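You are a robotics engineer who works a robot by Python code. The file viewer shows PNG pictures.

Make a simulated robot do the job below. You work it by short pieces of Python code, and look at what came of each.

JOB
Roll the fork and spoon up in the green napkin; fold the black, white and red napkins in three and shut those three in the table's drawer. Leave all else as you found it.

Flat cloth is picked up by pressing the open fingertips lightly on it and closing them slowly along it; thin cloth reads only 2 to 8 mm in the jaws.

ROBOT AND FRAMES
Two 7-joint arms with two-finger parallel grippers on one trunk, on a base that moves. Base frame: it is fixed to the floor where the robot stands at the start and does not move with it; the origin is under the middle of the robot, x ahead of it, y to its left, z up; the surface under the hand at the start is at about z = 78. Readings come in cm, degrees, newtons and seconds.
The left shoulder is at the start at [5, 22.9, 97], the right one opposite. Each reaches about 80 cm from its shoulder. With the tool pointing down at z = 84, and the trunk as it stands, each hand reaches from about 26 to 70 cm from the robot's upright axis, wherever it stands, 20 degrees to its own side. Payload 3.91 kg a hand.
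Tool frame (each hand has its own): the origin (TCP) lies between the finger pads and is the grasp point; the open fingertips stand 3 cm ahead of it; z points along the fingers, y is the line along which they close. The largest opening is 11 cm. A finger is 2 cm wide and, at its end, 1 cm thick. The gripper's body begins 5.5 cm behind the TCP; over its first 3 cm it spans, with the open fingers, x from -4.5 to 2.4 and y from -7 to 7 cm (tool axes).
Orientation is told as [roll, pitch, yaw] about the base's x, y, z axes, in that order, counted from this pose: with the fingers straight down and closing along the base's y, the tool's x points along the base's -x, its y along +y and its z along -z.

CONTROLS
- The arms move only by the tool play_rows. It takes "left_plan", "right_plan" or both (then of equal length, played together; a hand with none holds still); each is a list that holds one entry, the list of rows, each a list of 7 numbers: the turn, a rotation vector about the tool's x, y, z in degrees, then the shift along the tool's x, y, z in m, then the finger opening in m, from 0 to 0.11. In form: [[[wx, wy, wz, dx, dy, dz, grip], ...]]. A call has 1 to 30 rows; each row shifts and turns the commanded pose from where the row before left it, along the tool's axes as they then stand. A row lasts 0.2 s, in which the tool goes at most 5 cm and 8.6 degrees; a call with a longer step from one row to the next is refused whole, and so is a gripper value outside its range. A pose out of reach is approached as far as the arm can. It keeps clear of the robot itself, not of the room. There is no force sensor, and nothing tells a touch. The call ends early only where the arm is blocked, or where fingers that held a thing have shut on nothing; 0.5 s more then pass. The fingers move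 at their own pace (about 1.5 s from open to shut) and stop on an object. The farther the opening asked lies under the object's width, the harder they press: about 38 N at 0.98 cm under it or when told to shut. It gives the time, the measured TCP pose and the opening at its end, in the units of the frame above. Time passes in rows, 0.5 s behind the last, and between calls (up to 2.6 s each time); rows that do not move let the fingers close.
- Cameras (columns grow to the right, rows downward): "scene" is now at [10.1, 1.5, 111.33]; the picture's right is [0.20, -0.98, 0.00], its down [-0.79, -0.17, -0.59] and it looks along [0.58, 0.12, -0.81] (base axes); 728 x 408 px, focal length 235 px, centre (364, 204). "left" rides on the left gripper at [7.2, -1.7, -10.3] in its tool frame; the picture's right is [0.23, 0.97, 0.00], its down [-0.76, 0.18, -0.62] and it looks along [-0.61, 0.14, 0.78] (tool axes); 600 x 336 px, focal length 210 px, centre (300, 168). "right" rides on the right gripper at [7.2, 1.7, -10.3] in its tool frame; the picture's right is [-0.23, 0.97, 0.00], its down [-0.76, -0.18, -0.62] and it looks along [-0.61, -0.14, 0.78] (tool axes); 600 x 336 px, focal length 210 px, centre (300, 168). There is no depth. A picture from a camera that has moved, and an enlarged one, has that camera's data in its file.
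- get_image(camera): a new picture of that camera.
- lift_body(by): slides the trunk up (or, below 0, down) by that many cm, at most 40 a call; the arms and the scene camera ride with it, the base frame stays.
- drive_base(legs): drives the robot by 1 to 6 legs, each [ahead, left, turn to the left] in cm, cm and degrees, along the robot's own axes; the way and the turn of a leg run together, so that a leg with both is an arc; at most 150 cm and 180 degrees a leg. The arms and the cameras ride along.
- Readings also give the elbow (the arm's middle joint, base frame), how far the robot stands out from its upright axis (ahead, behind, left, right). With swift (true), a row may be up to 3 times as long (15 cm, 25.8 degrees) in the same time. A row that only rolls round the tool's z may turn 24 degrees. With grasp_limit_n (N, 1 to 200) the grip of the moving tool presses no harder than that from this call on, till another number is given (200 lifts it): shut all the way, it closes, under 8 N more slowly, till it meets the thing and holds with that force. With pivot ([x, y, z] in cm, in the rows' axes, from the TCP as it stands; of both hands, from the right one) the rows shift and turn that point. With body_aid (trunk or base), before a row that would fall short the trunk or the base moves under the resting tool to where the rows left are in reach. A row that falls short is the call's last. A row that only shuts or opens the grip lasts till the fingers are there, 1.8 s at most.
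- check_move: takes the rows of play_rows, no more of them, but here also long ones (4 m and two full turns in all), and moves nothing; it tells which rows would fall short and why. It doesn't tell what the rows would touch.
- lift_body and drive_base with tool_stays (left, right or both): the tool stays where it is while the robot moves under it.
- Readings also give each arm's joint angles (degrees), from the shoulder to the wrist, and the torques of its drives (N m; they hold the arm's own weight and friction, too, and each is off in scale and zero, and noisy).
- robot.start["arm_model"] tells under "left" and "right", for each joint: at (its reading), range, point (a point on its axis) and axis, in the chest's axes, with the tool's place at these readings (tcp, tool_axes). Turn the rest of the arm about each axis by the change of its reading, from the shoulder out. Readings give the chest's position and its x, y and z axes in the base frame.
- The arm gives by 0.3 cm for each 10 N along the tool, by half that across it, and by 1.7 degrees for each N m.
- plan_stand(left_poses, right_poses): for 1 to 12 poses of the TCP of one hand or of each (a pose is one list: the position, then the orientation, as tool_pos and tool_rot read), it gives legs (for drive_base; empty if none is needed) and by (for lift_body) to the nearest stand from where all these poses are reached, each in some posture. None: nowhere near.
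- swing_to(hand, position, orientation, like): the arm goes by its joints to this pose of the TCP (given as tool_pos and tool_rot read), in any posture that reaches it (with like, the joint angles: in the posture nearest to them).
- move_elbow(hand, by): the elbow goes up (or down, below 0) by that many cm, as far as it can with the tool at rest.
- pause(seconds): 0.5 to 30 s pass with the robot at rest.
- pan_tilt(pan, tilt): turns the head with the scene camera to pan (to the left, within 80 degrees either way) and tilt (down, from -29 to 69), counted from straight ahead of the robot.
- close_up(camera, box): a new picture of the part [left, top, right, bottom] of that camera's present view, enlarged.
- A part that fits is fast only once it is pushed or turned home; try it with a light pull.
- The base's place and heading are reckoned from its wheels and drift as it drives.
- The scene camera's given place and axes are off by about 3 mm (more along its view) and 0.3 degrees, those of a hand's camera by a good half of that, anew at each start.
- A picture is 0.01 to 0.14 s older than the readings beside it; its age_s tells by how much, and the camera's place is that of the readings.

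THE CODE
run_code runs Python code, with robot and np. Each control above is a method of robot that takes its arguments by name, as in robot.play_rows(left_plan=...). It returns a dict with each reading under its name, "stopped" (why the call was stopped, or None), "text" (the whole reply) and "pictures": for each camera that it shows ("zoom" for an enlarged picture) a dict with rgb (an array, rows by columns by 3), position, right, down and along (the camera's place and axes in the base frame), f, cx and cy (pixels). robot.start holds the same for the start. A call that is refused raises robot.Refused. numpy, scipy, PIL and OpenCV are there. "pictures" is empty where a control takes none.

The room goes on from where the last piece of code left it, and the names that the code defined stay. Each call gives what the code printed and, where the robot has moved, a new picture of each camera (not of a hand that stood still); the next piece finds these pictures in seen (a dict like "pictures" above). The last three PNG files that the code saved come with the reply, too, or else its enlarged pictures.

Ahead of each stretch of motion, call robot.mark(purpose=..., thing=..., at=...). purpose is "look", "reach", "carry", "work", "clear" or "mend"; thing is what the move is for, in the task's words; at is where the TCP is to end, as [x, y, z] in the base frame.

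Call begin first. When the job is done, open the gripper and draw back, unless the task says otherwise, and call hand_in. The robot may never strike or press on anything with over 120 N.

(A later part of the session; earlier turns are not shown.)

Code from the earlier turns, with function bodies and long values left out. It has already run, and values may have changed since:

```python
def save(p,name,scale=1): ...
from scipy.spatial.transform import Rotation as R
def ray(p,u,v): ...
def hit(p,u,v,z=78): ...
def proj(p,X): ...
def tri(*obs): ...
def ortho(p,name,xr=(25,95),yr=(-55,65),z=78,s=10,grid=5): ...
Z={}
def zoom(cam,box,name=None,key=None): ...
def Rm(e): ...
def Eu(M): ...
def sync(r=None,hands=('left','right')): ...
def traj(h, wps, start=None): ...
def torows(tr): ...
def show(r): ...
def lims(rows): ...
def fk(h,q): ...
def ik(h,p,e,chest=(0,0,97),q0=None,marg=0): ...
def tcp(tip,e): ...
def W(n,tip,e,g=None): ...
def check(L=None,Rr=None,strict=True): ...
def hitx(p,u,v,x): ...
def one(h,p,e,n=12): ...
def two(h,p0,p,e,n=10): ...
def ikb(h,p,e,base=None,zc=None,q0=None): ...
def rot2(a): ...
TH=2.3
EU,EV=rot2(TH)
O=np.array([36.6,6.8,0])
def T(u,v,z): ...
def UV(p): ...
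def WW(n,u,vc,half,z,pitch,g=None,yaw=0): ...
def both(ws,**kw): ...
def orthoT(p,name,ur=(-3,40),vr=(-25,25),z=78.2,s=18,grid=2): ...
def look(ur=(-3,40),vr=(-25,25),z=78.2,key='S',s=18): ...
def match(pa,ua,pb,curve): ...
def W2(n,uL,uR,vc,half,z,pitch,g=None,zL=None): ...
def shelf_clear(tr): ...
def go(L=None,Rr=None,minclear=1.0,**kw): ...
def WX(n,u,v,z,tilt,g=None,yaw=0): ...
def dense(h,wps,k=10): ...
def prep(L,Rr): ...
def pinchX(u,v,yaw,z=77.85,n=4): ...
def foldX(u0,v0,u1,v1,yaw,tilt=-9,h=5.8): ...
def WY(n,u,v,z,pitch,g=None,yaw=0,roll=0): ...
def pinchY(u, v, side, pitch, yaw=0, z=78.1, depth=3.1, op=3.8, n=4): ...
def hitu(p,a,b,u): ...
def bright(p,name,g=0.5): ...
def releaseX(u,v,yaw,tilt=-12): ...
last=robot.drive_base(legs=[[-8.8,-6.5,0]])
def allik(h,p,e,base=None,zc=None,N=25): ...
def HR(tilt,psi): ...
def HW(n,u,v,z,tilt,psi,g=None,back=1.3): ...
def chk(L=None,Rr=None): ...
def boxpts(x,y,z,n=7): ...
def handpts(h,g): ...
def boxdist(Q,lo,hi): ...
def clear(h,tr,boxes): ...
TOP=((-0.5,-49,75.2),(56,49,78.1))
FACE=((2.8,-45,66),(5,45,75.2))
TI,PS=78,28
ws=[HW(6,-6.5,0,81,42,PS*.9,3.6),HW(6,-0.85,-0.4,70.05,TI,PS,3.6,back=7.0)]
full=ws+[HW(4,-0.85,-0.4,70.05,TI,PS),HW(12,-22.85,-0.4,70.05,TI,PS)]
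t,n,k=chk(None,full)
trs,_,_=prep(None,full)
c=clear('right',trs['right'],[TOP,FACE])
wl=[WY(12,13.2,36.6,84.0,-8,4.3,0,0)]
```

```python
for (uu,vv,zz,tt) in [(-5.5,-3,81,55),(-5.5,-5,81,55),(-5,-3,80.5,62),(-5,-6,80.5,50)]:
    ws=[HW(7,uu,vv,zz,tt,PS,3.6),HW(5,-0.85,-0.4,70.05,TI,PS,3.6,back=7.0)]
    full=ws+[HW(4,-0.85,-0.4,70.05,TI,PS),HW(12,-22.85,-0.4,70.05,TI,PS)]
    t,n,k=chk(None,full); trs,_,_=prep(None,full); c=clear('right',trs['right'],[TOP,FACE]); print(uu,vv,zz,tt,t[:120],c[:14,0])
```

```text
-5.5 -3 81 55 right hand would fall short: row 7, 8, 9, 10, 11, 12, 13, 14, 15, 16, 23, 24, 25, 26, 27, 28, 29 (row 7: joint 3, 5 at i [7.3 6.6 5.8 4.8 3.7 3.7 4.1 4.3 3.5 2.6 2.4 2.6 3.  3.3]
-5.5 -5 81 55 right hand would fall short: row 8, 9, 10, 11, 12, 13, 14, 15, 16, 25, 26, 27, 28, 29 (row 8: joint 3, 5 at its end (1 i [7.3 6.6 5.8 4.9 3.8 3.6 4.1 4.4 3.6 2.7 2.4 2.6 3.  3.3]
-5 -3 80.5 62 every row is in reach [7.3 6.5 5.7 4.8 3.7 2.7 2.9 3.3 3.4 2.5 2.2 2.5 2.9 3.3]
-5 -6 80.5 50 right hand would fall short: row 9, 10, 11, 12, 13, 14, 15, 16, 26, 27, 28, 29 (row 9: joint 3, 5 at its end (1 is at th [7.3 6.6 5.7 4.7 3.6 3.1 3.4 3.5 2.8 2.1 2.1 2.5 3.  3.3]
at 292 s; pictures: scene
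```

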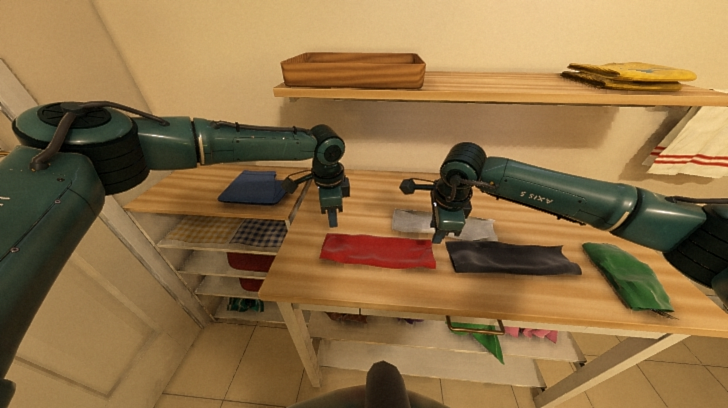

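```python
def trace(h,ws,base=None,zc=None,q=None):
    trs,_,_=prep(ws if h=='left' else None, ws if h=='right' else None); q=np.array(q if q is not None else last[h+'_joint angles']); out=[]
    for t in trs[h]:
        q,err,el=ikb(h,t[:3],t[3:6],base,zc,q); out.append(np.r_[q,err])
    return np.array(out)
np.set_printoptions(suppress=True,linewidth=200)
for (uu,vv,zz,tt,pp) in [(-5,-3,80.5,62,28),(-5,-1,81,58,42),(-5,0,81,55,50),(-5,0,81,62,40)]:
    ws=[HW(7,uu,vv,zz,tt,pp,3.6),HW(5,-0.85,-0.4,70.05,TI,PS+2,3.6,back=7.0)]
    full=ws+[HW(4,-0.85,-0.4,70.05,TI,PS),HW(12,-22.85,-0.4,70.05,TI,PS)]
    t,n,k=chk(None,full); trs,_,_=prep(None,full); c=clear('right',trs['right'],[TOP,FACE]); print(uu,vv,zz,tt,pp,n,t[:120],c[:14,0])
    Q=trace('right',full); print(Q[:,[3,4,5,6]].T.astype(int))
```

```text
-5 -3 80.5 62 28 29 every row is in reach [7.3 6.5 5.7 4.8 3.7 2.7 3.  3.4 3.4 2.5 2.2 2.4 2.8 3.2]
[[  96  110  122  132  138  141  139  137  134  128  122  115  110  108  107  106  105  105  105  105  106  107  108  109  110  111  112  113  112  111]
 [-108 -114 -122 -132 -145 -164 -164 -164 -164  -83  -87  -88  -89  -89  -87  -83  -80  -79  -79  -79  -80  -81  -81  -82  -84  -85  -87  -89  -92  -95]
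 [  85   79   71   61   48   33   20    9    2  -38  -50  -60  -66  -68  -68  -67  -66  -66  -66  -66  -67  -68  -69  -71  -73  -76  -79  -83  -87  -92]
 [ -28  -26  -25  -24  -22  -14  -25  -32  -35 -117 -115 -114 -114 -114 -115 -115 -116 -117 -117 -117 -118 -118 -119 -121 -122 -124 -125 -127 -130 -132]]
-5 -1 81 58 42 30 every row is in reach [7.3 6.8 6.2 5.5 4.8 3.9 3.  3.4 3.7 3.5 2.5 2.2 2.4 2.9]
[[  96  107  117  125  131  134  135  133  130  127  123  119  113  109  108  107  106  105  105  105  105  106  107  108  109  110  111  112  113  112  111]
 [-108 -112 -116 -120 -124 -128 -133 -152 -122 -116 -108 -101  -97  -95  -93  -91  -88  -85  -84  -84  -84  -85  -85  -86  -87  -88  -90  -92  -94  -97  -99]
 [  85   79   71   61   49   33   16    2   -9  -18  -30  -42  -52  -59  -61  -61  -60  -59  -58  -59  -59  -60  -61  -62  -64  -66  -69  -72  -76  -81  -86]
 [ -28  -29  -31  -33  -37  -42  -46  -33  -69  -78  -90 -101 -108 -112 -114 -115 -117 -118 -118 -118 -118 -119 -120 -120 -121 -123 -124 -125 -127 -129 -131]]
-5 0 81 55 50 31 right hand would fall short: row 7, 8, 9, 10, 11, 12, 13, 14, 15, 16 (row 7: the arm would meet the robot's body; short  [7.3 6.8 6.3 5.8 5.1 4.4 3.5 3.1 3.6 4.  3.2 2.3 2.2 2.5]
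[[  96  106  114  121  126  130  131  130  128  127  127  128  129  112  109  108  107  106  105  105  105  105  106  107  108  109  110  111  112  113  112  111]
 [-108 -111 -113 -115 -116 -115 -108  -78  -12  -15  -17  -22  -27  -94  -90  -88  -85  -82  -80  -79  -79  -80  -80  -81  -81  -83  -84  -85  -87  -90  -92  -95]
 [  85   79   71   62   51   38   23   11   10   14   14    9    1  -60  -67  -68  -68  -67  -66  -66  -66  -66  -67  -68  -69  -71  -73  -76  -79  -83  -87  -92]
 [ -28  -30  -33  -37  -42  -50  -64 -101 -172 -172 -172 -172 -172 -107 -113 -114 -115 -116 -117 -117 -117 -117 -118 -119 -120 -121 -122 -124 -125 -127 -130 -132]]
-5 0 81 62 40 30 every row is in reach [7.3 6.7 6.2 5.5 4.8 3.9 3.  3.1 3.5 3.7 2.7 2.2 2.4 2.8]
[[  96  107  117  126  132  136  137  136  132  129  125  119  114  110  108  107  106  105  105  105  105  106  107  108  109  110  111  112  113  112  111]
 [-108 -113 -118 -124 -131 -140 -157 -164  -87 -100  -99  -96  -93  -91  -89  -87  -83  -81  -80  -80  -80  -81  -81  -82  -83  -84  -86  -88  -90  -93  -96]
 [  85   79   72   63   51   37   21    7  -13  -22  -35  -48  -58  -65  -67  -67  -66  -65  -65  -65  -65  -66  -67  -68  -70  -72  -75  -78  -82  -86  -91]
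 [ -28  -28  -29  -30  -31  -31  -25  -24 -108  -97 -100 -106 -110 -113 -114 -115 -116 -117 -117 -117 -117 -118 -119 -120 -121 -122 -124 -125 -127 -130 -132]]
at 292 s; pictures: scene
```

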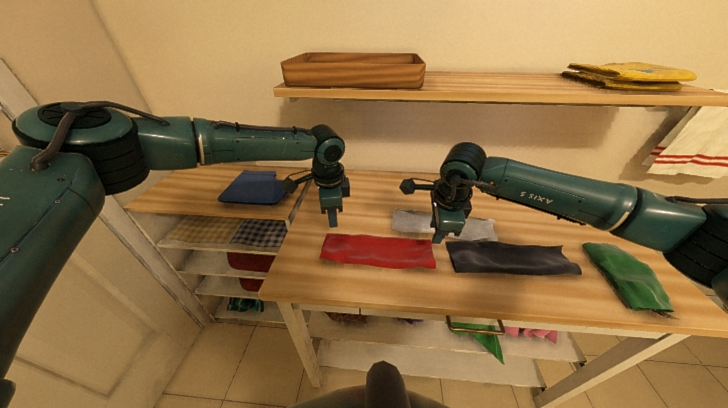

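```python
ws=[HW(7,-5,-1,81,58,43,3.6),HW(5,-0.85,-0.4,70.05,TI,PS+2,3.6,back=7.0)]
full=ws+[HW(4,-0.85,-0.4,70.05,TI,PS),HW(12,-22.85,-0.4,70.05,TI,PS)]
t,n,k=chk(None,full); print(t[:100])
wl=[WY(12,13.2,36.6,84.0,-8,4.3,0,0)]
if 'every row' in t:
    robot.mark(purpose='reach',thing="table's drawer",at=list(full[2][1]))
    go(wl,ws)
    zoom('right',[170,30,430,200],'r.png','R')
```

```text
every row is in reach
t 296.4 stopped None
  left [47.94, 43.94, 86.98] [-0.2, -8.1, 2.2] w 4.23 | cmd [47.9  43.88 86.97] [ 0.  -8.   2.3] | q [105.2, 28.6, -118.7, 91.9, 96.2, -64.5, 59.8]
  right [29.98, 2.63, 71.36] [79.9, 6.0, -58.3] w 3.51 | cmd [29.98  2.63 71.31] [ 79.6   6.  -58.2] | q [45.1, 70.3, -123.6, 108.2, -94.6, -60.7, -114.6]
at 296 s; pictures: scene, right, left, r.png
```

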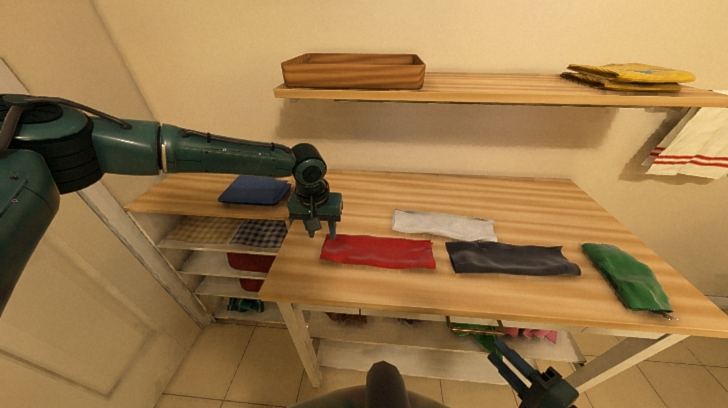

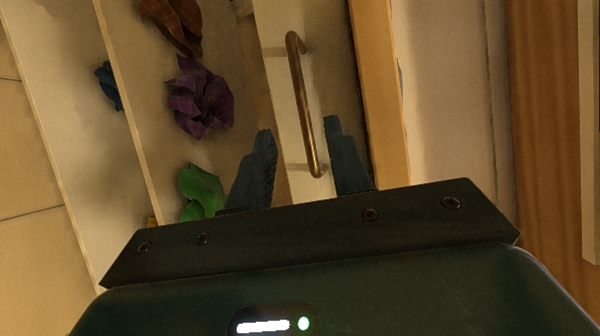

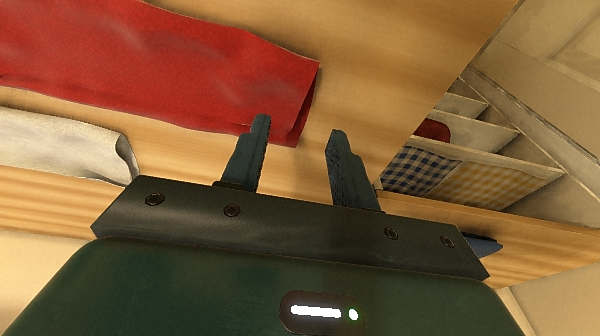

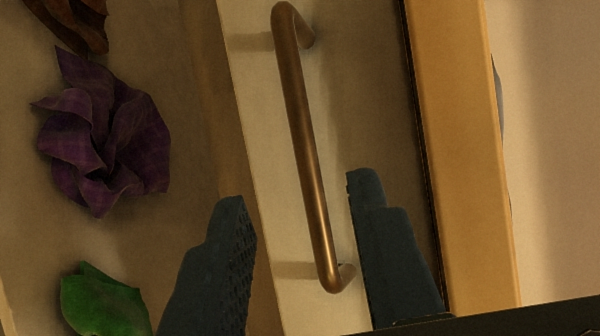

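```python
Rr_=Z['R']
a,e=tri((Rr_,283,13),(Z['H'],150,208)); print(UV(a),e)
b,e=tri((Rr_,332,282),(Z['H'],532,238)); print(UV(b),e)
```

```text
[-1.1  5.6 70.7] [0.09, 0.09]
[-1.1 -5.9 70.6] [0.02, 0.02]
at 296 s; pictures: none, as the robot has not moved
```

```python
HU,HV,HZ=-1.1,-0.2,70.6
g=HW(5,HU,HV,HZ,TI,PS,3.2,back=1.2)
robot.mark(purpose='reach',thing="table's drawer",at=list(g[1]))
go(None,[g,(4,None,None,0),(1,None,None,None)],grasp_limit_n=50)
if 0.7<last['right_gripper_width']<1.6:
    pw=HW(12,HU-15,HV,HZ,TI,PS,None,back=1.2)
    robot.mark(purpose='work',thing="table's drawer",at=list(pw[1]))
    go(None,[pw])
    print(last['right_joint torques'])
```

```text
t 299.8 stopped None
  left [47.96, 43.9, 86.95] [-0.2, -8.0, 2.0] w 4.23 | cmd [47.9  43.88 86.97] [ 0.  -8.   2.3] | q [105.2, 28.6, -118.6, 91.9, 96.3, -64.5, 59.6]
  right [34.5, 5.97, 70.76] [79.4, 6.0, -60.2] w 0.96 | cmd [34.5   5.95 70.82] [ 79.4   5.6 -60.2] | q [46.0, 63.8, -118.7, 106.4, -85.1, -56.9, -119.6]
t 302.6 stopped None
  left [48.02, 43.82, 86.9] [-0.2, -7.9, 2.0] w 4.23 | cmd [47.9  43.88 86.97] [ 0.  -8.   2.3] | q [105.2, 28.5, -118.6, 91.8, 96.4, -64.6, 59.5]
  right [20.13, 5.43, 70.74] [79.5, 5.9, -60.7] w 0.96 | cmd [19.51  5.35 70.82] [ 79.4   5.6 -60.2] | q [28.6, 67.5, -123.0, 113.8, -95.7, -73.4, -128.5]
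[0.86, 9.15, 0.42, 6.03, -2.9, -1.79, -0.14]
at 303 s; pictures: scene, right
```

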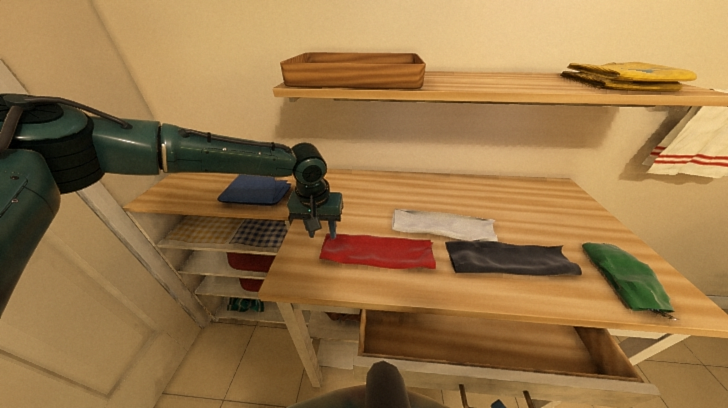

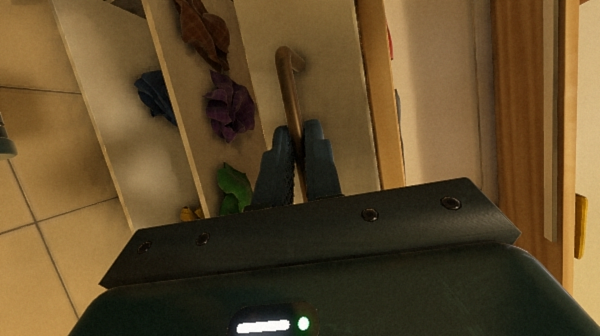

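```python
pw=HW(7,HU-21.6,HV,HZ,TI,PS,None,back=1.2)
robot.mark(purpose='work',thing="table's drawer",at=list(pw[1]))
go(None,[pw])
print(last['right_joint torques'],last['robot x, y, heading'])
p=zoom('scene',[340,296,700,408],'a.png','D')
```

```text
t 304.4 stopped None
  left [48.0, 43.84, 86.92] [-0.2, -7.9, 2.0] w 4.23 | cmd [47.9  43.88 86.97] [ 0.  -8.   2.3] | q [105.3, 28.5, -118.6, 91.8, 96.4, -64.6, 59.5]
  right [13.7, 5.22, 70.7] [79.7, 5.8, -60.8] w 0.96 | cmd [12.91  5.08 70.82] [ 79.4   5.6 -60.2] | q [17.5, 66.6, -122.3, 112.6, -101.7, -80.8, -131.6]
[-1.97, 10.13, -1.79, 4.23, -2.58, -1.41, -0.02] [-3.35, 28.17, 2.7]
at 304 s; pictures: scene, right, a.png
```

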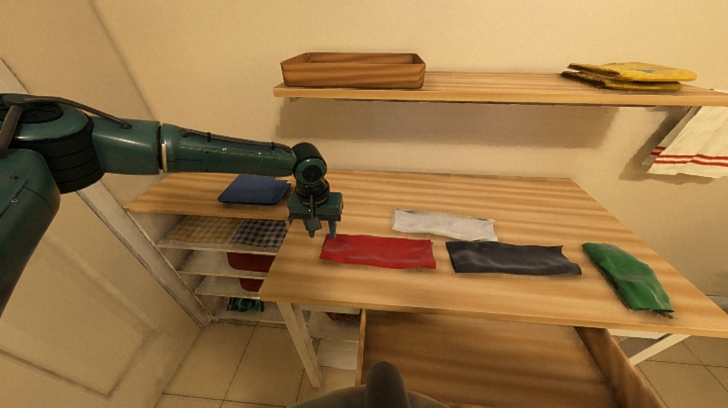

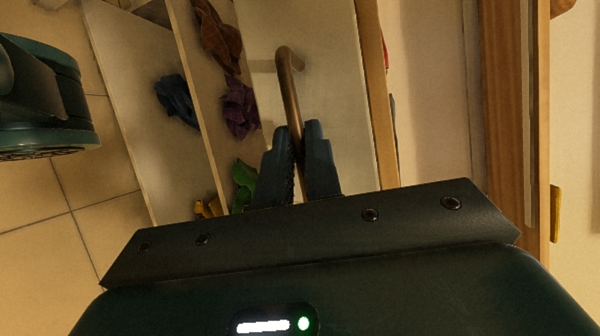

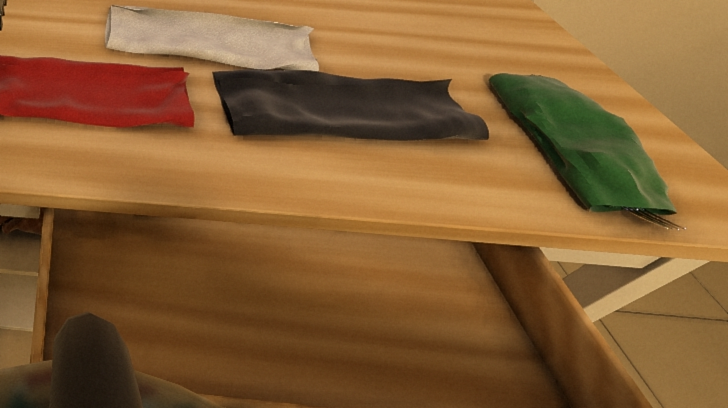

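```python
D=Z['D']
p=zoom('scene',[560,315,680,408],'a.png','D2'); p=zoom('scene',[340,300,400,380],'b.png','D3')
for z in (73,74,75):
    print(z,'L in',UV(hit(D,53,212,z)),UV(hit(D,43,355,z)),'L out',UV(hit(D,43,212,z)),'R out',UV(hit(D,540,248,z)),UV(hit(D,650,405,z)))
for z in (66,67,68): print(z,'floor',UV(hit(D,472,243,z)),UV(hit(D,565,405,z)))
```

```text
73 L in [ 0.3 25.1 73. ] [-13.2  25.1  73. ] L out [ 0.3 26.3 73. ] R out [  0.4 -27.7  73. ] [-12.8 -27.5  73. ]
74 L in [-0.2 25.1 74. ] [-13.5  25.1  74. ] L out [-0.3 26.2 74. ] R out [ -0.1 -26.7  74. ] [-13.  -26.5  74. ]
75 L in [-0.7 25.1 75. ] [-13.8  25.   75. ] L out [-0.8 26.2 75. ] R out [ -0.6 -25.7  75. ] [-13.3 -25.6  75. ]
66 floor [  4.  -26.5  66. ] [-11.5 -25.9  66. ]
67 floor [  3.5 -25.6  67. ] [-11.7 -25.1  67. ]
68 floor [  3.  -24.8  68. ] [-12.  -24.3  68. ]
at 304 s; pictures: a.png, b.png
```

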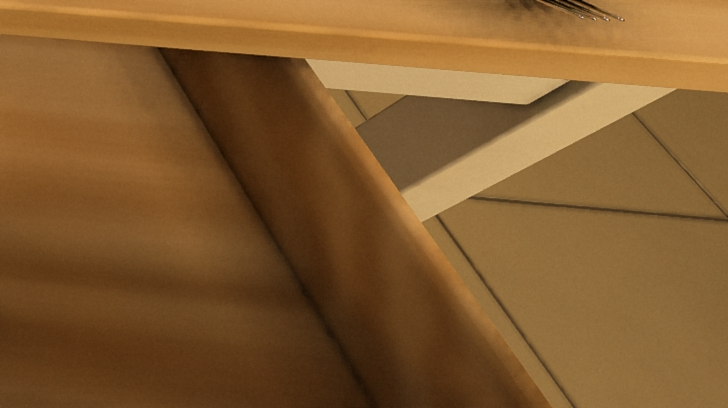

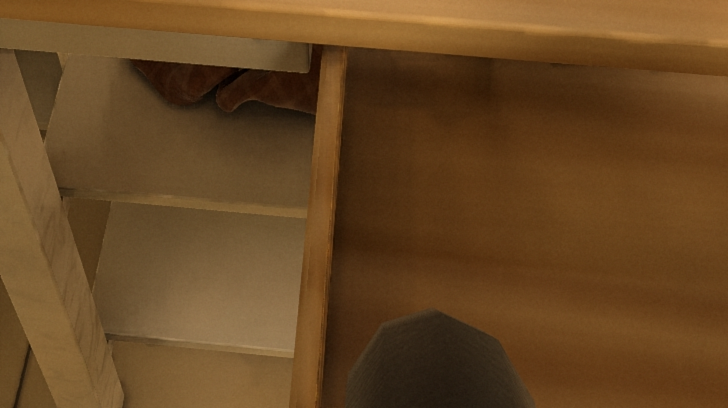

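```python
DU=2.6-20.8
FRONT=((DU,-27.4,66),(DU+1.9,27.1,75.1)); BAR=((DU-4.3,-6.5,70),(DU,6.2,71.2))
hu=HU-20.8
ws=[HW(2,hu,HV,HZ,TI,PS,3.0,back=1.2),HW(3,hu,HV,HZ,TI,PS+4,3.6,back=6.0),HW(4,hu-1.5,-2.5,79,66,46,3.8,back=3),HW(4,-7,0,84,50,42,4.0,back=3),WY(9,13.0,10.0,84.5,-8,4.3,0,0)]
t,n,k=chk(None,ws); trs,_,_=prep(None,ws); c=clear('right',trs['right'],[TOP,FRONT,BAR]); print(n,t[:300]); print(c.T)
print(trace('right',ws).T.astype(int))
def baseUV(u,v): p=T(u,v,0); return [p[0]+0.33,p[1]-0.21,2.7]
print(UV([last['robot x, y, heading'][0],last['robot x, y, heading'][1],0]),UV(last['chest position']))
qR=[80,25,-85,75,-95,90,-130]; qL=last['left_joint angles']
for bv in (3,-3):
  b=baseUV(-42.5,bv); print('base v',bv)
  for nm,(u,vl,vr,z,pt) in dict(black=(13,1,-22.5,78.1,-8),white=(24.5,16,-6.5,78.1,-20),place=(-9.7,bv*.5+12,bv*.5-12,68,0),place2=(-9.7,bv*.5+12,bv*.5-12,68,-12),over=(-9.7,bv*.5+12,bv*.5-12,84,0)).items():
    wl_=WY(1,u,vl,z,pt);wr_=WY(1,u,vr,z,pt)
    print(' ',nm,ikb('left',wl_[1],wl_[2],b,None,qL)[:2],ikb('right',wr_[1],wr_[2],b,None,qR)[:2])
p=zoom('left',[220,30,380,170],'l.png','L')
```

```text
26 right hand would fall short: row 19, 20, 21, 22, 23, 24, 25, 26 (row 19: joint 2, 5 at its end (1 is at the shoulder); short by 0.5 cm and 2.0 degrees; another posture of the arm reaches the last pose; with body_aid the robot looks for a place from which the rows are in reach)
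[[20.4 19.5 19.1 19.9 21.7 22.8 22.7 22.4 21.9 21.4 19.7 16.1 12.6  9.6  7.3  5.4  4.2  4.2  4.4  4.7  4.9  5.1  5.4  5.6  5.9  6.1  6.3]
 [ 2.3  1.5  1.2  2.1  3.9  5.1  5.   5.   5.5  5.6  4.7  3.8  4.   5.   7.1  9.9 12.7 15.2 17.6 19.9 22.  23.5 25.  26.2 27.4 27.3 26.9]
 [-0.6 -0.3  0.4  0.6  1.   1.8  1.8  1.9  3.1  4.8  6.   7.5  8.4  9.6 11.7 14.2 17.  19.5 21.8 24.  25.6 27.  28.2 29.5 30.7 31.6 31.3]]
[[  18   19   19   18   17   17   19   22   24   24   24   26   30   32   17   33   39   46   52   58   62   66   69   72   74   76   78]
 [  68   68   68   68   70   72   76   83   92   99  104  108  108  105  102   95   87   78   70   63   57   51   46   42   38   35   32]
 [-123 -123 -123 -124 -125 -126 -127 -127 -124 -119 -113 -105  -96  -86  -62  -66  -62  -61  -62  -63  -65  -67  -69  -71  -74  -76  -79]
 [ 113  113  113  112  111  110  112  116  122  126  131  136  138  138  136  133  128  122  116  110  105  101   97   94   92   92   92]
 [-102 -102 -102 -103 -107 -110 -114 -120 -127 -133 -134 -131 -127 -125 -134  -68  -79  -82  -83  -85  -87  -89  -92  -95  -99 -103 -107]
 [ -80  -79  -79  -80  -82  -82  -79  -72  -63  -56  -49  -39  -28  -17   -8   12   27   42   54   64   72   78   83   86   89   90   91]
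 [-131 -131 -131 -130 -128 -126 -122 -116 -106  -97  -89  -80  -73  -63  -45 -107  -95  -93  -95  -97 -100 -104 -108 -112 -116 -119 -122]
 [   0    0    0    0    0    0    0    0    0    0    0    0    0    0    0    0    0    0    0    0    0    0    0    0    0    0    0]]
[-39.1  23.    0. ] [-38.8  22.8 109.6]
base v 3
  black (array([  93.,   -1., -116.,   61.,   98.,  -65.,   61.]), 0.0) (array([  76.,   44.,  -87.,   83., -104.,   76., -140.]), 0.0)
  white (array([  91.,   12., -118.,   52.,   94.,  -53.,   43.]), 0.0) (array([  79.,   11.,  -90.,   50., -111.,   66., -137.]), 0.0)
  place (array([  85.,   27., -125.,  115.,   68.,  -59.,   94.]), 0.0) (array([  59.,   42.,  -95.,  117., -123.,   79., -100.]), 0.0)
  place2 (array([  79.,   30., -123.,  122.,   47.,  -67.,  107.]), 0.0) (array([  54.,   44.,  -96.,  124., -141.,   80.,  -92.]), 0.0)
  over (array([ 111.,   32., -119.,  127.,   94.,  -65.,   90.]), 0.0) (array([ 78.,  45., -85., 130., -99.,  93., -95.]), 0.0)
base v -3
  black (array([  95.,    9., -117.,   70.,   97.,  -63.,   60.]), 0.0) (array([  77.,   37.,  -87.,   83., -106.,   78., -132.]), 0.0)
  white (array([  91.,   20., -118.,   56.,   94.,  -52.,   38.]), 0.0) (array([  79.,    1.,  -91.,   40., -110.,   66., -136.]), 0.0)
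  place (array([  86.,   33., -127.,  117.,   67.,  -58.,   91.]), 0.0) (array([  59.,   36.,  -95.,  115., -123.,   80.,  -97.]), 0.0)
  place2 (array([  80.,   36., -124.,  124.,   45.,  -66.,  104.]), 0.0) (array([  55.,   38.,  -96.,  122., -141.,   83.,  -89.]), 0.0)
  over (array([ 112.,   38., -121.,  129.,   93.,  -66.,   86.]), 0.0) (array([ 78.,  38., -85., 128., -99.,  93., -91.]), 0.0)
at 304 s; pictures: scene, l.png
```

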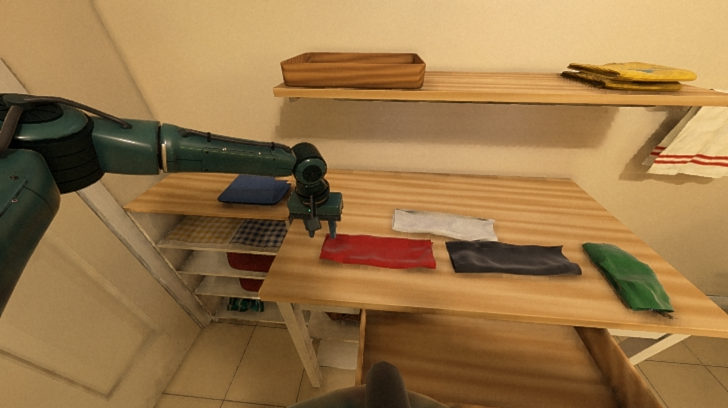

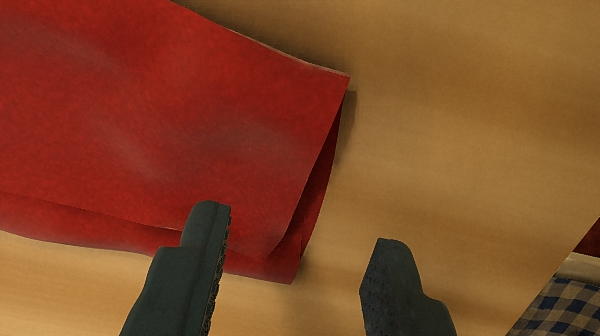

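```python
for p2,p3 in [(40,36),(36,32),(32,28),(30,22),(28,15)]:
    ws=[HW(2,hu,HV,HZ,TI,PS,3.0,back=1.2),HW(3,hu,HV,HZ,TI,PS+2,3.6,back=6.0),HW(4,hu-1.5,-2.5,79,66,p2,3.8,back=3),HW(4,-7,0,84,50,p3,4.0,back=3),WY(9,13.0,10.0,84.5,-8,4.3,0,0)]
    t,n,k=chk(None,ws); print(p2,p3,n,t[:120]); Q=trace('right',ws); print(Q[:,[3,4,5,6]].T.astype(int))
```

```text
40 36 26 right hand would fall short: row 24, 25, 26 (row 24: joint 1, 2 at its end (1 is at the shoulder); short by 0.7 cm and 4
[[ 113  113  113  112  111  111  113  118  124  129  134  140  142  143  141  137  132  125  119  113  107  102   98   95   96   98  100]
 [-102 -102 -102 -103 -106 -108 -111 -115 -121 -125 -125 -119 -109  -90  -57  -47  -43  -41  -39  -38  -38  -38  -49  -60  -68  -74  -81]
 [ -80  -79  -79  -81  -83  -84  -81  -74  -65  -58  -50  -38  -26  -13   -8   -7   -1    8   16   23   29   34   42   50   54   54   53]
 [-131 -131 -131 -130 -129 -128 -125 -121 -114 -106 -100  -94  -92  -99 -121 -120 -116 -115 -116 -118 -121 -123 -119 -117 -117 -118 -119]]
36 32 26 right hand would fall short: row 12, 13, 14, 15, 16, 17, 18, 19, 20, 21, 22, 23, 24, 25, 26 (row 12: joint 4 at its end 
[[ 113  113  113  112  111  111  113  119  125  131  136  142  144  144  144  140  134  127  120  114  109  104   99   96   96   98  100]
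 [-102 -102 -102 -103 -106 -108 -110 -113 -117 -120 -118 -110  -99  -73  -33  -23  -18  -16  -15  -15  -29  -42  -52  -62  -69  -75  -81]
 [ -80  -79  -79  -81  -83  -84  -81  -75  -67  -59  -51  -39  -27  -15  -14  -12   -7    1    9   16   24   33   42   50   53   54   53]
 [-131 -131 -131 -130 -129 -128 -126 -123 -118 -112 -107 -104 -103 -116 -143 -142 -138 -136 -135 -135 -125 -118 -115 -115 -116 -118 -119]]
32 28 26 right hand would fall short: row 11, 12, 13, 14, 15, 16, 17, 18, 19, 20, 21, 22, 23, 24, 25, 26 (row 11: joint 4 at its 
[[ 113  113  113  112  111  111  114  120  127  133  139  144  144  144  144  142  136  129  122  116  110  105  100   97   97   98  100]
 [-102 -102 -102 -103 -106 -109 -110 -111 -113 -114 -112 -102  -93  -62   -9    6   12   16   17  -22  -37  -47  -55  -64  -70  -75  -81]
 [ -80  -79  -79  -80  -83  -84  -82  -77  -69  -62  -53  -41  -30  -15  -16  -18  -12   -3    6   14   23   33   42   50   53   54   53]
 [-131 -131 -131 -130 -129 -128 -127 -125 -122 -118 -115 -113 -109 -128 -169 -172 -167 -164 -162 -126 -115 -112 -112 -112 -114 -117 -119]]
30 22 26 right hand would fall short: row 11, 12, 13, 14, 15, 16, 17, 18, 19, 20, 21, 22, 23, 24, 25, 26 (row 11: joint 4 at its 
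[[ 113  113  113  112  111  111  114  120  128  134  140  144  144  144  144  144  138  131  125  117  111  106  101   98   98   99  100]
 [-102 -102 -102 -103 -107 -109 -109 -110 -112 -112 -107  -98  -88  -38   -4    6   14   19   30  -53  -53  -57  -62  -68  -73  -77  -81]
 [ -80  -79  -79  -80  -83  -84  -82  -77  -70  -63  -54  -45  -32  -14  -21  -27  -21  -10   -2   14   24   33   42   51   53   54   53]
 [-131 -131 -131 -130 -129 -128 -127 -126 -123 -121 -120 -119 -118 -156 -172 -167 -164 -162 -172  -92  -98 -101 -104 -107 -111 -115 -119]]
28 15 27 right hand would fall short: row 11, 12, 13, 14, 15, 16, 17, 18, 19, 20, 21, 22, 23, 24, 25, 26, 27 (row 11: joint 4 at 
[[ 113  113  113  112  111  111  113  119  126  133  139  144  144  144  144  144  144  140  135  132  129  126  107  102   98   95   93   92]
 [-102 -102 -102 -103 -106 -108 -109 -110 -110 -110 -106  -97  -88  -56  -13    2   19   27   32   33   32   29  -65  -63  -63  -63  -64  -66]
 [ -80  -79  -79  -80  -82  -84  -83  -79  -73  -66  -60  -52  -42  -19  -25  -41  -49  -47  -43  -41  -38  -36   35   40   44   47   49   50]
 [-131 -131 -131 -130 -129 -128 -127 -126 -125 -124 -125 -126 -125 -149 -172 -172 -172 -172 -172 -172 -172 -172  -92 -100 -107 -113 -119 -124]]
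at 304 s; pictures: scene
```

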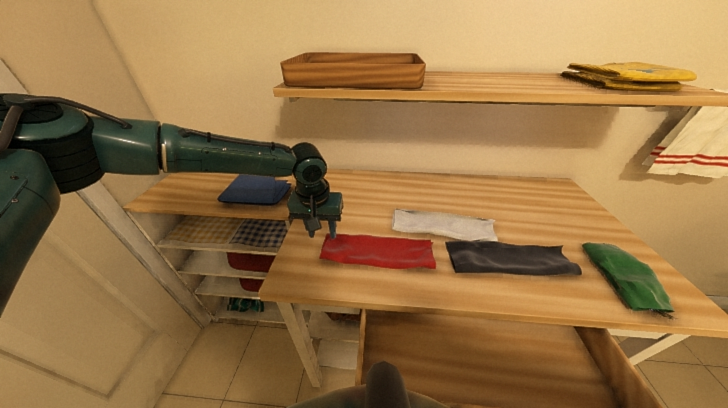

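```python
def fkb(h,q):
    b=last['robot x, y, heading']; Rz=R.from_euler('z',b[2],degrees=True).as_matrix()
    p,M,pts=fk(h,q); o=np.array([b[0]-0.33+0.0,b[1]+0.21,0]); c=np.array([0,0,last['chest position'][2]])
    return Rz@(p+c)+o,Eu(Rz@M),[Rz@(x+c)+o for x in pts]
print(fkb('right',last['right_joint angles'])[:2])
w0=[HW(2,hu,HV,HZ,TI,PS,3.0,back=1.2),HW(3,hu,HV,HZ,TI,PS+4,3.6,back=6.0),HW(4,hu-1.0,-2.0,78,72,40,4.3,back=3)]
qa=trace('right',w0)[-1,:7]; wt=WY(9,13.0,10.0,84.5,-8,4.3,0,0)
qb=ikb('right',wt[1],wt[2],None,None,[82,25,-88,92,-105,88,-122])[0]; print(qa,qb)
tr=np.array([np.r_[fkb('right',qa+(qb-qa)*s)[0],fkb('right',qa+(qb-qa)*s)[1],4.3] for s in np.linspace(0,1,13)])
print(np.array([np.r_[UV(t[:3]),t[3:6]] for t in tr]).round(0)); print(clear('right',tr,[TOP,FRONT,BAR]).T)
for p2,p3 in [(46,50),(50,56),(52,48),(44,46)]:
    ws=[HW(2,hu,HV,HZ,TI,PS,3.0,back=1.2),HW(3,hu,HV,HZ,TI,PS+4,3.6,back=6.0),HW(4,hu-1.5,-2.5,79,66,p2,3.8,back=3),HW(4,-7,0,84,50,p3,4.0,back=3),WY(9,13.0,10.0,84.5,-8,4.3,0,0)]
    t,n,k=chk(None,ws); print(p2,p3,n,t[:140])
```

```text
(array([13.12355797,  5.54903618, 70.76574423]), array([ 79.76855784,   5.70983428, -60.80557767]))
[  24.   93. -123.  126. -123.  -63. -112.] [  82.   33.  -85.   92. -103.   87. -121.]
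[[-25.  -4.  79.  77.  11. -49.]
 [-22.  -2.  75.  72.   8. -42.]
 [-19.   0.  72.  67.   5. -36.]
 [-16.   2.  70.  62.   2. -30.]
 [-12.   3.  68.  56.  -1. -25.]
 [ -8.   4.  67.  49.  -4. -20.]
 [ -4.   5.  67.  42.  -6. -15.]
 [  0.   6.  68.  35.  -8. -11.]
 [  4.   7.  71.  28.  -9.  -8.]
 [  7.   8.  74.  21. -10.  -5.]
 [ 10.   8.  78.  14.  -9.  -2.]
 [ 12.   9.  82.   7.  -9.   0.]
 [ 12.  10.  87.   0.  -7.   2.]]
[[20.7 18.1 15.4 12.   7.8  3.5 -0.8 -1.4 -1.4 -1.4 -1.4  0.7  6.2]
 [ 4.5  1.3 -0.9 -0.9 -0.9 -0.9  0.5  5.2  9.7 13.8 18.1 22.4 26.8]
 [ 3.9 -0.4 -0.6 -0.6 -0.6  0.3  3.6  8.1 12.7 17.2 21.8 26.5 31.2]]
46 50 26 right hand would fall short: row 20, 21, 22, 23, 24, 25, 26 (row 20: joint 2, 5 at its end (1 is at the shoulder); short by 1.7 cm and 7.0 d
50 56 26 right hand would fall short: row 20, 21, 22, 23, 24, 25, 26 (row 20: joint 2, 5 at its end (1 is at the shoulder); short by 1.4 cm and 6.0 d
52 48 26 right hand would fall short: row 20, 21, 22, 23, 24, 25, 26 (row 20: joint 2, 5 at its end (1 is at the shoulder); short by 2.0 cm and 8.0 d
44 46 26 right hand would fall short: row 20, 21, 22, 23, 24, 25, 26 (row 20: joint 2, 5 at its end (1 is at the shoulder); short by 1.9 cm and 8.0 d
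at 304 s; pictures: scene
```

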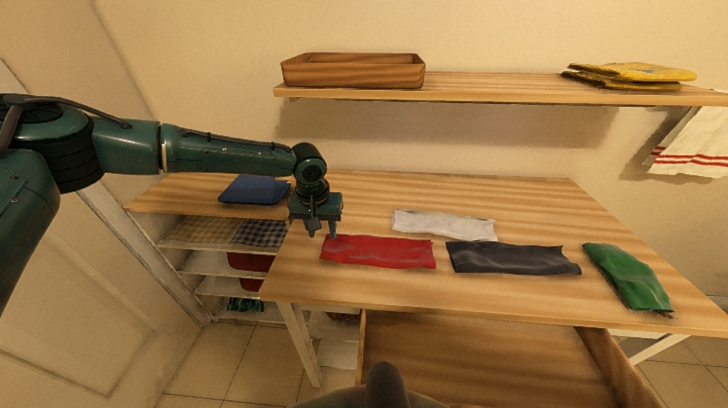

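```python
import itertools,time
def backpath(t2,p2,t3,p3,t4,p4,v3=-1):
    return [HW(2,hu,HV,HZ,TI,PS,3.0,back=1.2),HW(3,hu,HV,HZ,TI,PS+3,3.6,back=6.0),HW(4,hu-0.5,-2.0,79,t2,p2,3.8,back=3),HW(4,-6,v3,82,t3,p3,4.0,back=1.3),HW(4,4,4,85,t4,p4,4.2,back=3),WY(7,13.0,10.0,84.5,-8,4.3,0,0)]
t0=time.time()
for t3,p3,t4,p4 in itertools.product((60,),(34,40,46),(25,35),(15,25,35)):
    ws=backpath(72,38,t3,p3,t4,p4); t,n,k=chk(None,ws); print(t3,p3,t4,p4,n,k,t[:100])
print(time.time()-t0)
```

```text
60 34 25 15 31 2 right hand would fall short: row 10, 11, 12, 13, 14, 15, 16 (row 10: joint 2, 7 at its end (1 is at 
60 34 25 25 31 2 right hand would fall short: row 13, 14, 15, 16 (row 13: joint 1, 2 at its end (1 is at the shoulder
60 34 25 35 31 2 right hand would fall short: row 13, 14, 15, 16 (row 13: joint 1, 2 at its end (1 is at the shoulder
60 34 35 15 30 1 right hand would fall short: row 20, 21, 22, 23, 24, 25, 26, 27, 28, 29, 30 (row 20: joint 2, 7 at i
60 34 35 25 30 1 right hand would fall short: row 20, 21, 22, 23, 24, 25, 26, 27, 28, 29, 30 (row 20: joint 2 at its 
60 34 35 35 30 1 right hand would fall short: row 26, 27, 28, 29, 30 (row 26: joint 1, 2 at its end (1 is at the shou
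60 40 25 15 31 2 right hand would fall short: row 10, 11, 12, 13, 14, 15, 16 (row 10: joint 2, 7 at its end (1 is at 
60 40 25 25 31 2 right hand would fall short: row 13, 14, 15, 16 (row 13: joint 1, 2 at its end (1 is at the shoulder
60 40 25 35 31 2 right hand would fall short: row 13, 14, 15, 16 (row 13: joint 1, 2 at its end (1 is at the shoulder
60 40 35 15 31 2 right hand would fall short: row 11, 12, 13, 14, 15, 16 (row 11: joint 2, 7 at its end (1 is at the 
60 40 35 25 30 1 right hand would fall short: row 20, 21, 22, 23, 24, 25, 26, 27, 28, 29, 30 (row 20: joint 2 at its 
60 40 35 35 30 1 right hand would fall short: row 26, 27, 28, 29, 30 (row 26: joint 1, 2 at its end (1 is at the shou
60 46 25 15 32 2 right hand would fall short: row 11, 12, 13, 14, 15, 16 (row 11: joint 2, 7 at its end (1 is at the 
60 46 25 25 31 2 every row is in reach
60 46 25 35 31 2 every row is in reach
60 46 35 15 31 2 right hand would fall short: row 11, 12, 13, 14, 15, 16 (row 11: joint 2, 7 at its end (1 is at the 
60 46 35 25 30 1 right hand would fall short: row 20, 21, 22, 23, 24, 25, 26, 27, 28, 29, 30 (row 20: joint 2 at its 
60 46 35 35 30 1 every row is in reach
3.5171730518341064
at 304 s; pictures: scene
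```

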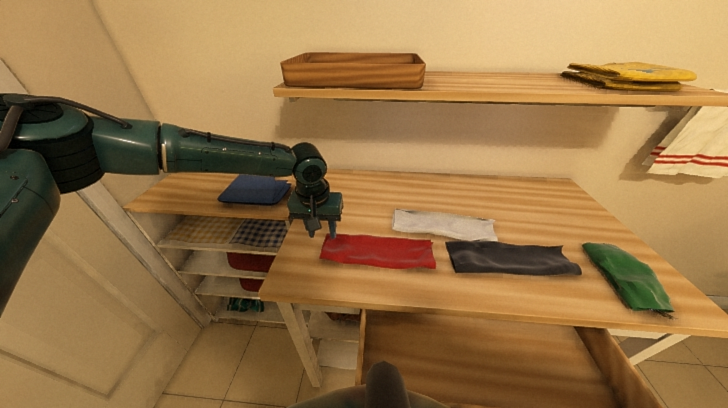

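```python
ok={}
for t3,p3,t4,p4 in itertools.product((58,62),(45,48,51),(28,34),(34,40)):
    ws=backpath(72,40,t3,p3,t4,p4); t,n,k=chk(None,ws); ok[(t3,p3,t4,p4)]='every row' in t
print(ok)
ws=backpath(72,40,60,48,31,37); t,n,k=chk(None,ws); trs,_,_=prep(None,ws); c=clear('right',trs['right'],[TOP,FRONT,BAR]); print(n,t[:100]); print(c.T); print(trace('right',ws).T.astype(int))
```

```text
{(58, 45, 28, 34): False, (58, 45, 28, 40): False, (58, 45, 34, 34): True, (58, 45, 34, 40): False, (58, 48, 28, 34): False, (58, 48, 28, 40): False, (58, 48, 34, 34): False, (58, 48, 34, 40): False, (58, 51, 28, 34): False, (58, 51, 28, 40): False, (58, 51, 34, 34): False, (58, 51, 34, 40): False, (62, 45, 28, 34): True, (62, 45, 28, 40): False, (62, 45, 34, 34): False, (62, 45, 34, 40): False, (62, 48, 28, 34): False, (62, 48, 28, 40): False, (62, 48, 34, 34): True, (62, 48, 34, 40): False, (62, 51, 28, 34): False, (62, 51, 28, 40): False, (62, 51, 34, 34): False, (62, 51, 34, 40): False}
30 right hand would fall short: row 25, 26, 27, 28, 29 (row 25: joint 1, 2 at its end (1 is at the shou
[[20.4 19.4 19.  20.  21.8 22.9 22.7 22.2 21.5 20.7 18.4 14.1 10.1  6.5  3.9  2.8  3.2  4.3  4.8  5.   5.1  5.3  5.4  5.5  5.6  5.8  5.9  6.1  6.2  6.2  6.3]
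 [ 2.3  1.5  1.2  2.1  4.   5.1  5.   4.9  5.   4.6  2.8  1.7  0.3  2.7  5.5  8.7 11.4 13.8 16.1 18.5 20.8 22.3 23.2 24.1 24.9 25.6 26.4 27.2 28.1 27.6 26.9]
 [-0.6 -0.3  0.4  0.6  1.   1.9  1.7  1.7  3.2  4.7  5.1  4.9  5.2  7.1  9.8 12.9 15.5 17.8 20.1 22.4 24.8 26.  26.8 27.5 28.2 29.  29.7 30.5 31.3 32.  31.3]]
[[  18   19   19   18   17   17   18   21   23   24   26   30   34   37   40  -20  -45  -45  -45  -45  -48  -50  -51  -52  -53  -53  -53  -53  -53  -66  -66]
 [  68   68   68   68   70   71   75   81   89   95   99  100   98   95   92   92  101  114  128  143  147  147  147  147  147  147  147  147  147  147  147]
 [-123 -123 -123 -124 -125 -126 -127 -127 -125 -122 -117 -109 -101  -94  -87  -20    9   12   11    8   12   13   15   15   16   17   17   18   19   52   52]
 [ 113  113  113  112  111  110  113  118  124  127  130  131  130  127  126  128  129  128  123  116  110  107  105  104  104  105  106  108  110   98  100]
 [-102 -102 -102 -103 -107 -109 -112 -116 -120 -124 -126 -126 -127 -133 -144 -164 -156 -148 -142 -142 -164 -164 -164 -164 -164 -164 -164 -164 -164  -76  -81]
 [ -80  -79  -79  -80  -83  -83  -80  -75  -68  -62  -54  -44  -35  -26  -18   -7    0    1   -5  -16  -22  -25  -27  -27  -25  -22  -17  -12   -6   55   53]
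 [-131 -131 -131 -130 -128 -127 -125 -122 -117 -111 -103  -92  -80  -66  -46  -15   -8    0    8   16   37   32   27   21   14    7   -2  -11  -20 -116 -119]
 [   0    0    0    0    0    0    0    0    0    0    0    0    0    0    0    0    0    0    0    0    0    2    4    5    7    9   10   10   11    2    2]]
at 304 s; pictures: scene
```

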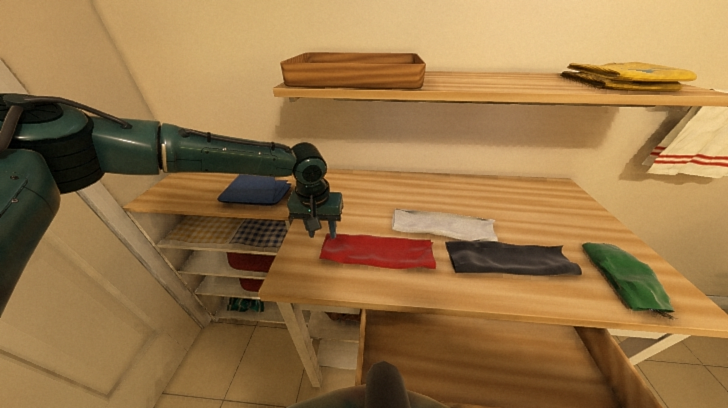

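```python
wt=WY(9,13.0,10.0,85.0,-8,4.3,0,0)
qb=ikb('right',wt[1],wt[2],None,None,[82,25,-88,92,-105,88,-122])[0]
for (uu,vv,zz,tt,pp) in [(-14,-1,88,85,35),(-10,0,90,85,35),(-6,2,90,85,35),(-6,2,93,88,35),(0,4,92,88,35),(-10,0,94,92,35)]:
    w0=[HW(2,hu,HV,HZ,TI,PS,3.0,back=1.2),HW(3,hu,HV,HZ,TI+1,PS+2,3.6,back=6.0),HW(4,hu-1.0,-1.5,82,82,33,4.3,back=3),HW(5,uu,vv,zz,tt,pp,4.3,back=3)]
    t,n,k=chk(None,w0); trs,_,_=prep(None,w0); c=clear('right',trs['right'],[TOP,FRONT,BAR])
    qa=trace('right',w0)[-1,:7]
    tr=np.array([np.r_[fkb('right',qa+(qb-qa)*s)[0],fkb('right',qa+(qb-qa)*s)[1],4.3] for s in np.linspace(0,1,13)])
    print((uu,vv,zz,tt,pp),n,t[:60],c[3:].min(0),qa); print('   z',tr[:,2].round(0),clear('right',tr,[TOP,FRONT,BAR]).min(0))
```

```text
(-14, -1, 88, 85, 35) 14 every row is in reach [14.8  2.2  0.6] [  30.  104. -111.  140. -117.  -57. -115.]
   z [88. 84. 81. 78. 76. 75. 74. 74. 76. 78. 81. 84. 88.] [-1.4 -0.6  3.3]
(-10, 0, 90, 85, 35) 14 every row is in reach [12.7  2.2  0.6] [  34.  104. -103.  143. -109.  -48. -115.]
   z [90. 87. 84. 81. 79. 78. 77. 77. 78. 80. 82. 85. 88.] [-1.4  3.2  7.5]
(-6, 2, 90, 85, 35) 15 every row is in reach [10.1  1.9  0.6] [  39.   97.  -99.  142.  -96.  -42. -122.]
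   z [90. 88. 85. 83. 81. 80. 79. 79. 80. 81. 83. 85. 88.] [-1.4  5.9 10.3]
(-6, 2, 93, 88, 35) 15 right hand would fall short: row 13, 14, 15 (row 13: joint 4 [12.6  1.9  0.6] [  40.  100.  -97.  144.  -99.  -42. -119.]
   z [93. 90. 87. 85. 83. 81. 81. 80. 81. 81. 83. 85. 88.] [-1.4  7.7 12. ]
(0, 4, 92, 88, 35) 16 every row is in reach [8.2 1.9 0.6] [  46.   88.  -92.  139.  -81.  -36. -130.]
   z [92. 91. 89. 87. 86. 84. 83. 83. 83. 83. 84. 86. 88.] [ 0.3 11.4 15.7]
(-10, 0, 94, 92, 35) 14 right hand would fall short: row 13, 14 (row 13: joint 4 at  [15.5  2.2  0.6] [  33.  107. -100.  144. -114.  -54. -113.]
   z [94. 90. 87. 84. 81. 80. 79. 78. 79. 80. 82. 85. 88.] [-1.4  5.1  9.4]
at 304 s; pictures: scene
```

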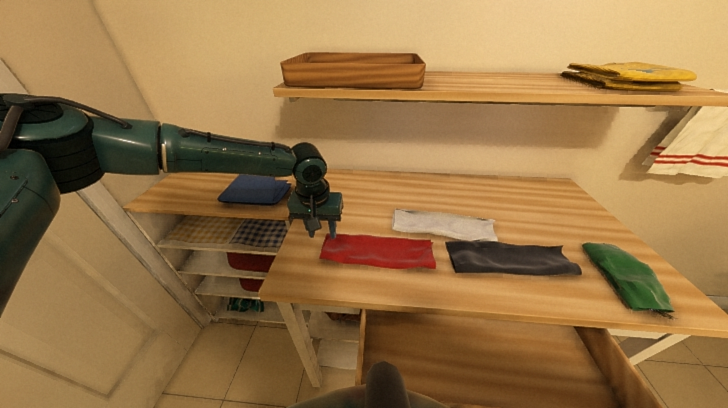

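```python
for A,B in [((-10,0,86,74,38),(3,5,88,25,22)),((-8,1,87,72,38),(4,6,88,22,20)),((-6,2,88,70,38),(6,7,88,15,15))]:
    w0=[HW(2,hu,HV,HZ,TI,PS,3.0,back=1.2),HW(3,hu,HV,HZ,TI+1,PS+2,3.6,back=6.0),HW(4,hu-1.2,-1.5,81,78,35,4.3,back=3),HW(5,*A,4.3,back=3)]
    t,n,k=chk(None,w0); trs,_,_=prep(None,w0); c=clear('right',trs['right'],[TOP,FRONT,BAR])
    qa=trace('right',w0)[-1,:7]; wb=HW(1,*B,4.3,back=3)
    qb=ikb('right',wb[1],wb[2],None,None,[65,50,-88,120,-105,45,-110])[0]
    tr=np.array([np.r_[fkb('right',qa+(qb-qa)*s)[0],fkb('right',qa+(qb-qa)*s)[1],4.3] for s in np.linspace(0,1,13)])
    print(A,B,n,t[:60],c[3:].min(0),qa,qb,np.round(wb[2])); print('   z',tr[:,2].round(0),clear('right',tr,[TOP,FRONT,BAR]).min(0))
```

```text
(-10, 0, 86, 74, 38) (3, 5, 88, 25, 22) 14 every row is in reach [10.8  2.2  0.7] [  35.  103. -102.  140. -109.  -38. -105.] [  72.   71.  -77.  131. -107.   60.  -32.] [ 27.  20. -78.]
   z [87. 86. 85. 85. 84. 84. 84. 85. 85. 86. 87. 89. 90.] [4.3 4.8 9.1]
(-8, 1, 87, 72, 38) (4, 6, 88, 22, 20) 15 every row is in reach [9.7 1.9 0.6] [  39.  102.  -99.  142. -101.  -31. -107.] [  74.   65.  -77.  127. -106.   65.  -30.] [ 23.  18. -80.]
   z [88. 87. 86. 86. 85. 85. 85. 85. 86. 87. 88. 89. 91.] [ 4.2  6.4 10.8]
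(-6, 2, 88, 70, 38) (6, 7, 88, 15, 15) 15 right hand would fall short: row 14, 15 (row 14: joint 4 at  [9.  1.9 0.6] [  39.  101.  -92.  143.  -90.  -25. -112.] [  80.   56.  -80.  118. -100.   74.  -29.] [ 16.  14. -84.]
   z [89. 88. 87. 86. 85. 85. 85. 85. 86. 86. 88. 89. 91.] [ 3.6  8.1 12.4]
at 304 s; pictures: scene
```

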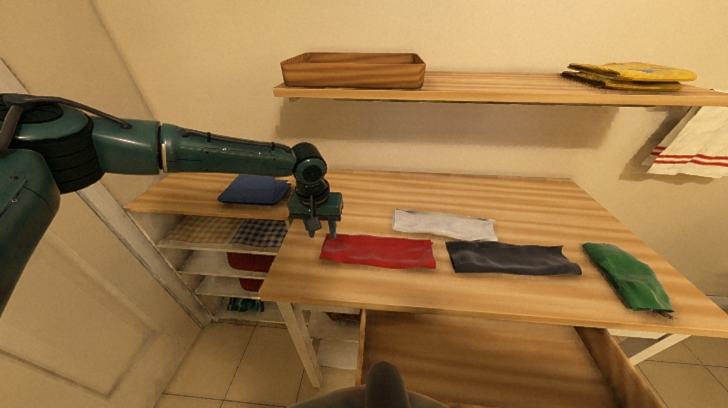

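```python
w0=[HW(2,hu,HV,HZ,TI,PS,3.0,back=1.2),HW(3,hu,HV,HZ,TI+1,PS+2,3.6,back=6.0),HW(4,hu-1.2,-1.5,81,78,35,4.3,back=3),HW(5,-10,0,86,74,38,4.3,back=3)]
robot.mark(purpose='clear',thing="table's drawer",at=list(w0[-1][1]))
go(None,w0,grasp_limit_n=30)
qa=np.array(last['right_joint angles'])
wb=W(1,T(5,6.5,88),[12,-4,-12])
qb=ikb('right',wb[1],wb[2],None,None,[72,55,-85,120,-105,75,-105])[0]
tr=np.array([np.r_[fkb('right',qa+(qb-qa)*s)[0],fkb('right',qa+(qb-qa)*s)[1],4.3] for s in np.linspace(0,1,13)])
cc=clear('right',tr,[TOP,FRONT,BAR]).min(0); print(qa,qb,tr[:,2].round(0),cc)
if cc.min()>2.0:
    robot.mark(purpose='reach',thing='red napkin',at=list(WY(1,13.0,10.0,78.1,-8)[1]))
    last=robot.swing_to(hand='right',position=[float(x) for x in wb[1]],orientation=[float(x) for x in wb[2]],like=[float(x) for x in qb]); sync(hands=('right',)); show(last)
    go(None,[WY(5,13.2,10.0,83.5,-8,4.3,0,0)])
    look(ur=(-5,34),vr=(-1,47))
```

```text
t 308.1 stopped None
  left [47.96, 43.86, 86.94] [-0.2, -8.0, 2.0] w 4.23 | cmd [47.9  43.88 86.97] [ 0.  -8.   2.3] | q [105.3, 28.5, -118.5, 91.8, 96.4, -64.7, 59.5]
  right [24.45, 4.44, 86.66] [77.2, 9.8, -50.8] w 4.29 | cmd [24.41  4.46 86.65] [ 77.3   9.8 -50.8] | q [28.4, 102.6, -97.1, 141.0, -107.2, -39.9, -107.6]
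[  28.4  102.6  -97.1  141.  -107.2  -39.9 -107.6] [  81.   52.  -79.  114.  -95.   83. -105.] [87. 85. 83. 82. 81. 81. 81. 81. 82. 84. 86. 88. 91.] [-0.2  3.4  7.7]
at 308 s; pictures: scene, right
```

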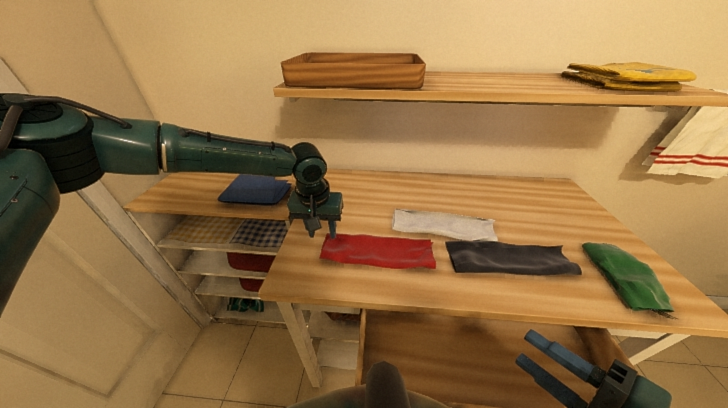

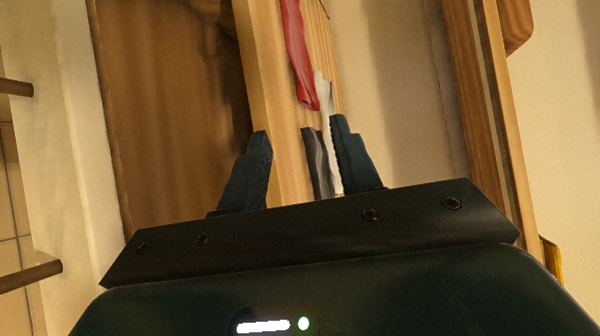

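```python
qe=np.array([81,52,-79,114,-95,83,-105.])
for qb in ([60,80,-88,135,-103,35,-107],[65,75,-87,133,-103,45,-107],[70,68,-86,130,-102,50,-107],[70,62,-86,128,-102,45,-107],[72,60,-86,126,-102,55,-107]):
    qb=np.array(qb,float)
    tr=np.array([np.r_[fkb('right',qa+(qb-qa)*s)[0],fkb('right',qa+(qb-qa)*s)[1],4.3] for s in np.linspace(0,1,13)])
    print(qb,UV(tr[-1,:3]),tr[-1,3:6].round(0),tr[:,2].round(0),clear('right',tr,[TOP,FRONT,BAR]).min(0))
```

```text
[  60.   80.  -88.  135. -103.   35. -107.] [-6.4  5.1 82.7] [ 40.  -1. -19.] [87. 86. 85. 84. 84. 83. 83. 83. 83. 82. 82. 83. 83.] [5.  4.5 8.6]
[  65.   75.  -87.  133. -103.   45. -107.] [-4.7  5.4 83.5] [ 34.  -3. -15.] [87. 86. 85. 84. 84. 83. 83. 82. 82. 82. 83. 83. 83.] [3.4 4.4 8.6]
[  70.   68.  -86.  130. -102.   50. -107.] [-2.   7.8 85.5] [ 33.  -6. -11.] [87. 86. 85. 84. 84. 83. 83. 83. 83. 83. 84. 85. 85.] [2.6 4.5 8.7]
[  70.   62.  -86.  128. -102.   45. -107.] [-1.1 12.2 86.4] [40. -7. -8.] [87. 86. 85. 84. 84. 84. 83. 83. 84. 84. 85. 85. 86.] [2.6 4.5 8.7]
[  72.   60.  -86.  126. -102.   55. -107.] [-0.6 10.4 85.4] [30. -7. -7.] [87. 85. 84. 84. 83. 82. 82. 82. 82. 83. 83. 84. 85.] [1.4 4.  8.2]
at 308 s; pictures: none, as the robot has not moved
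```

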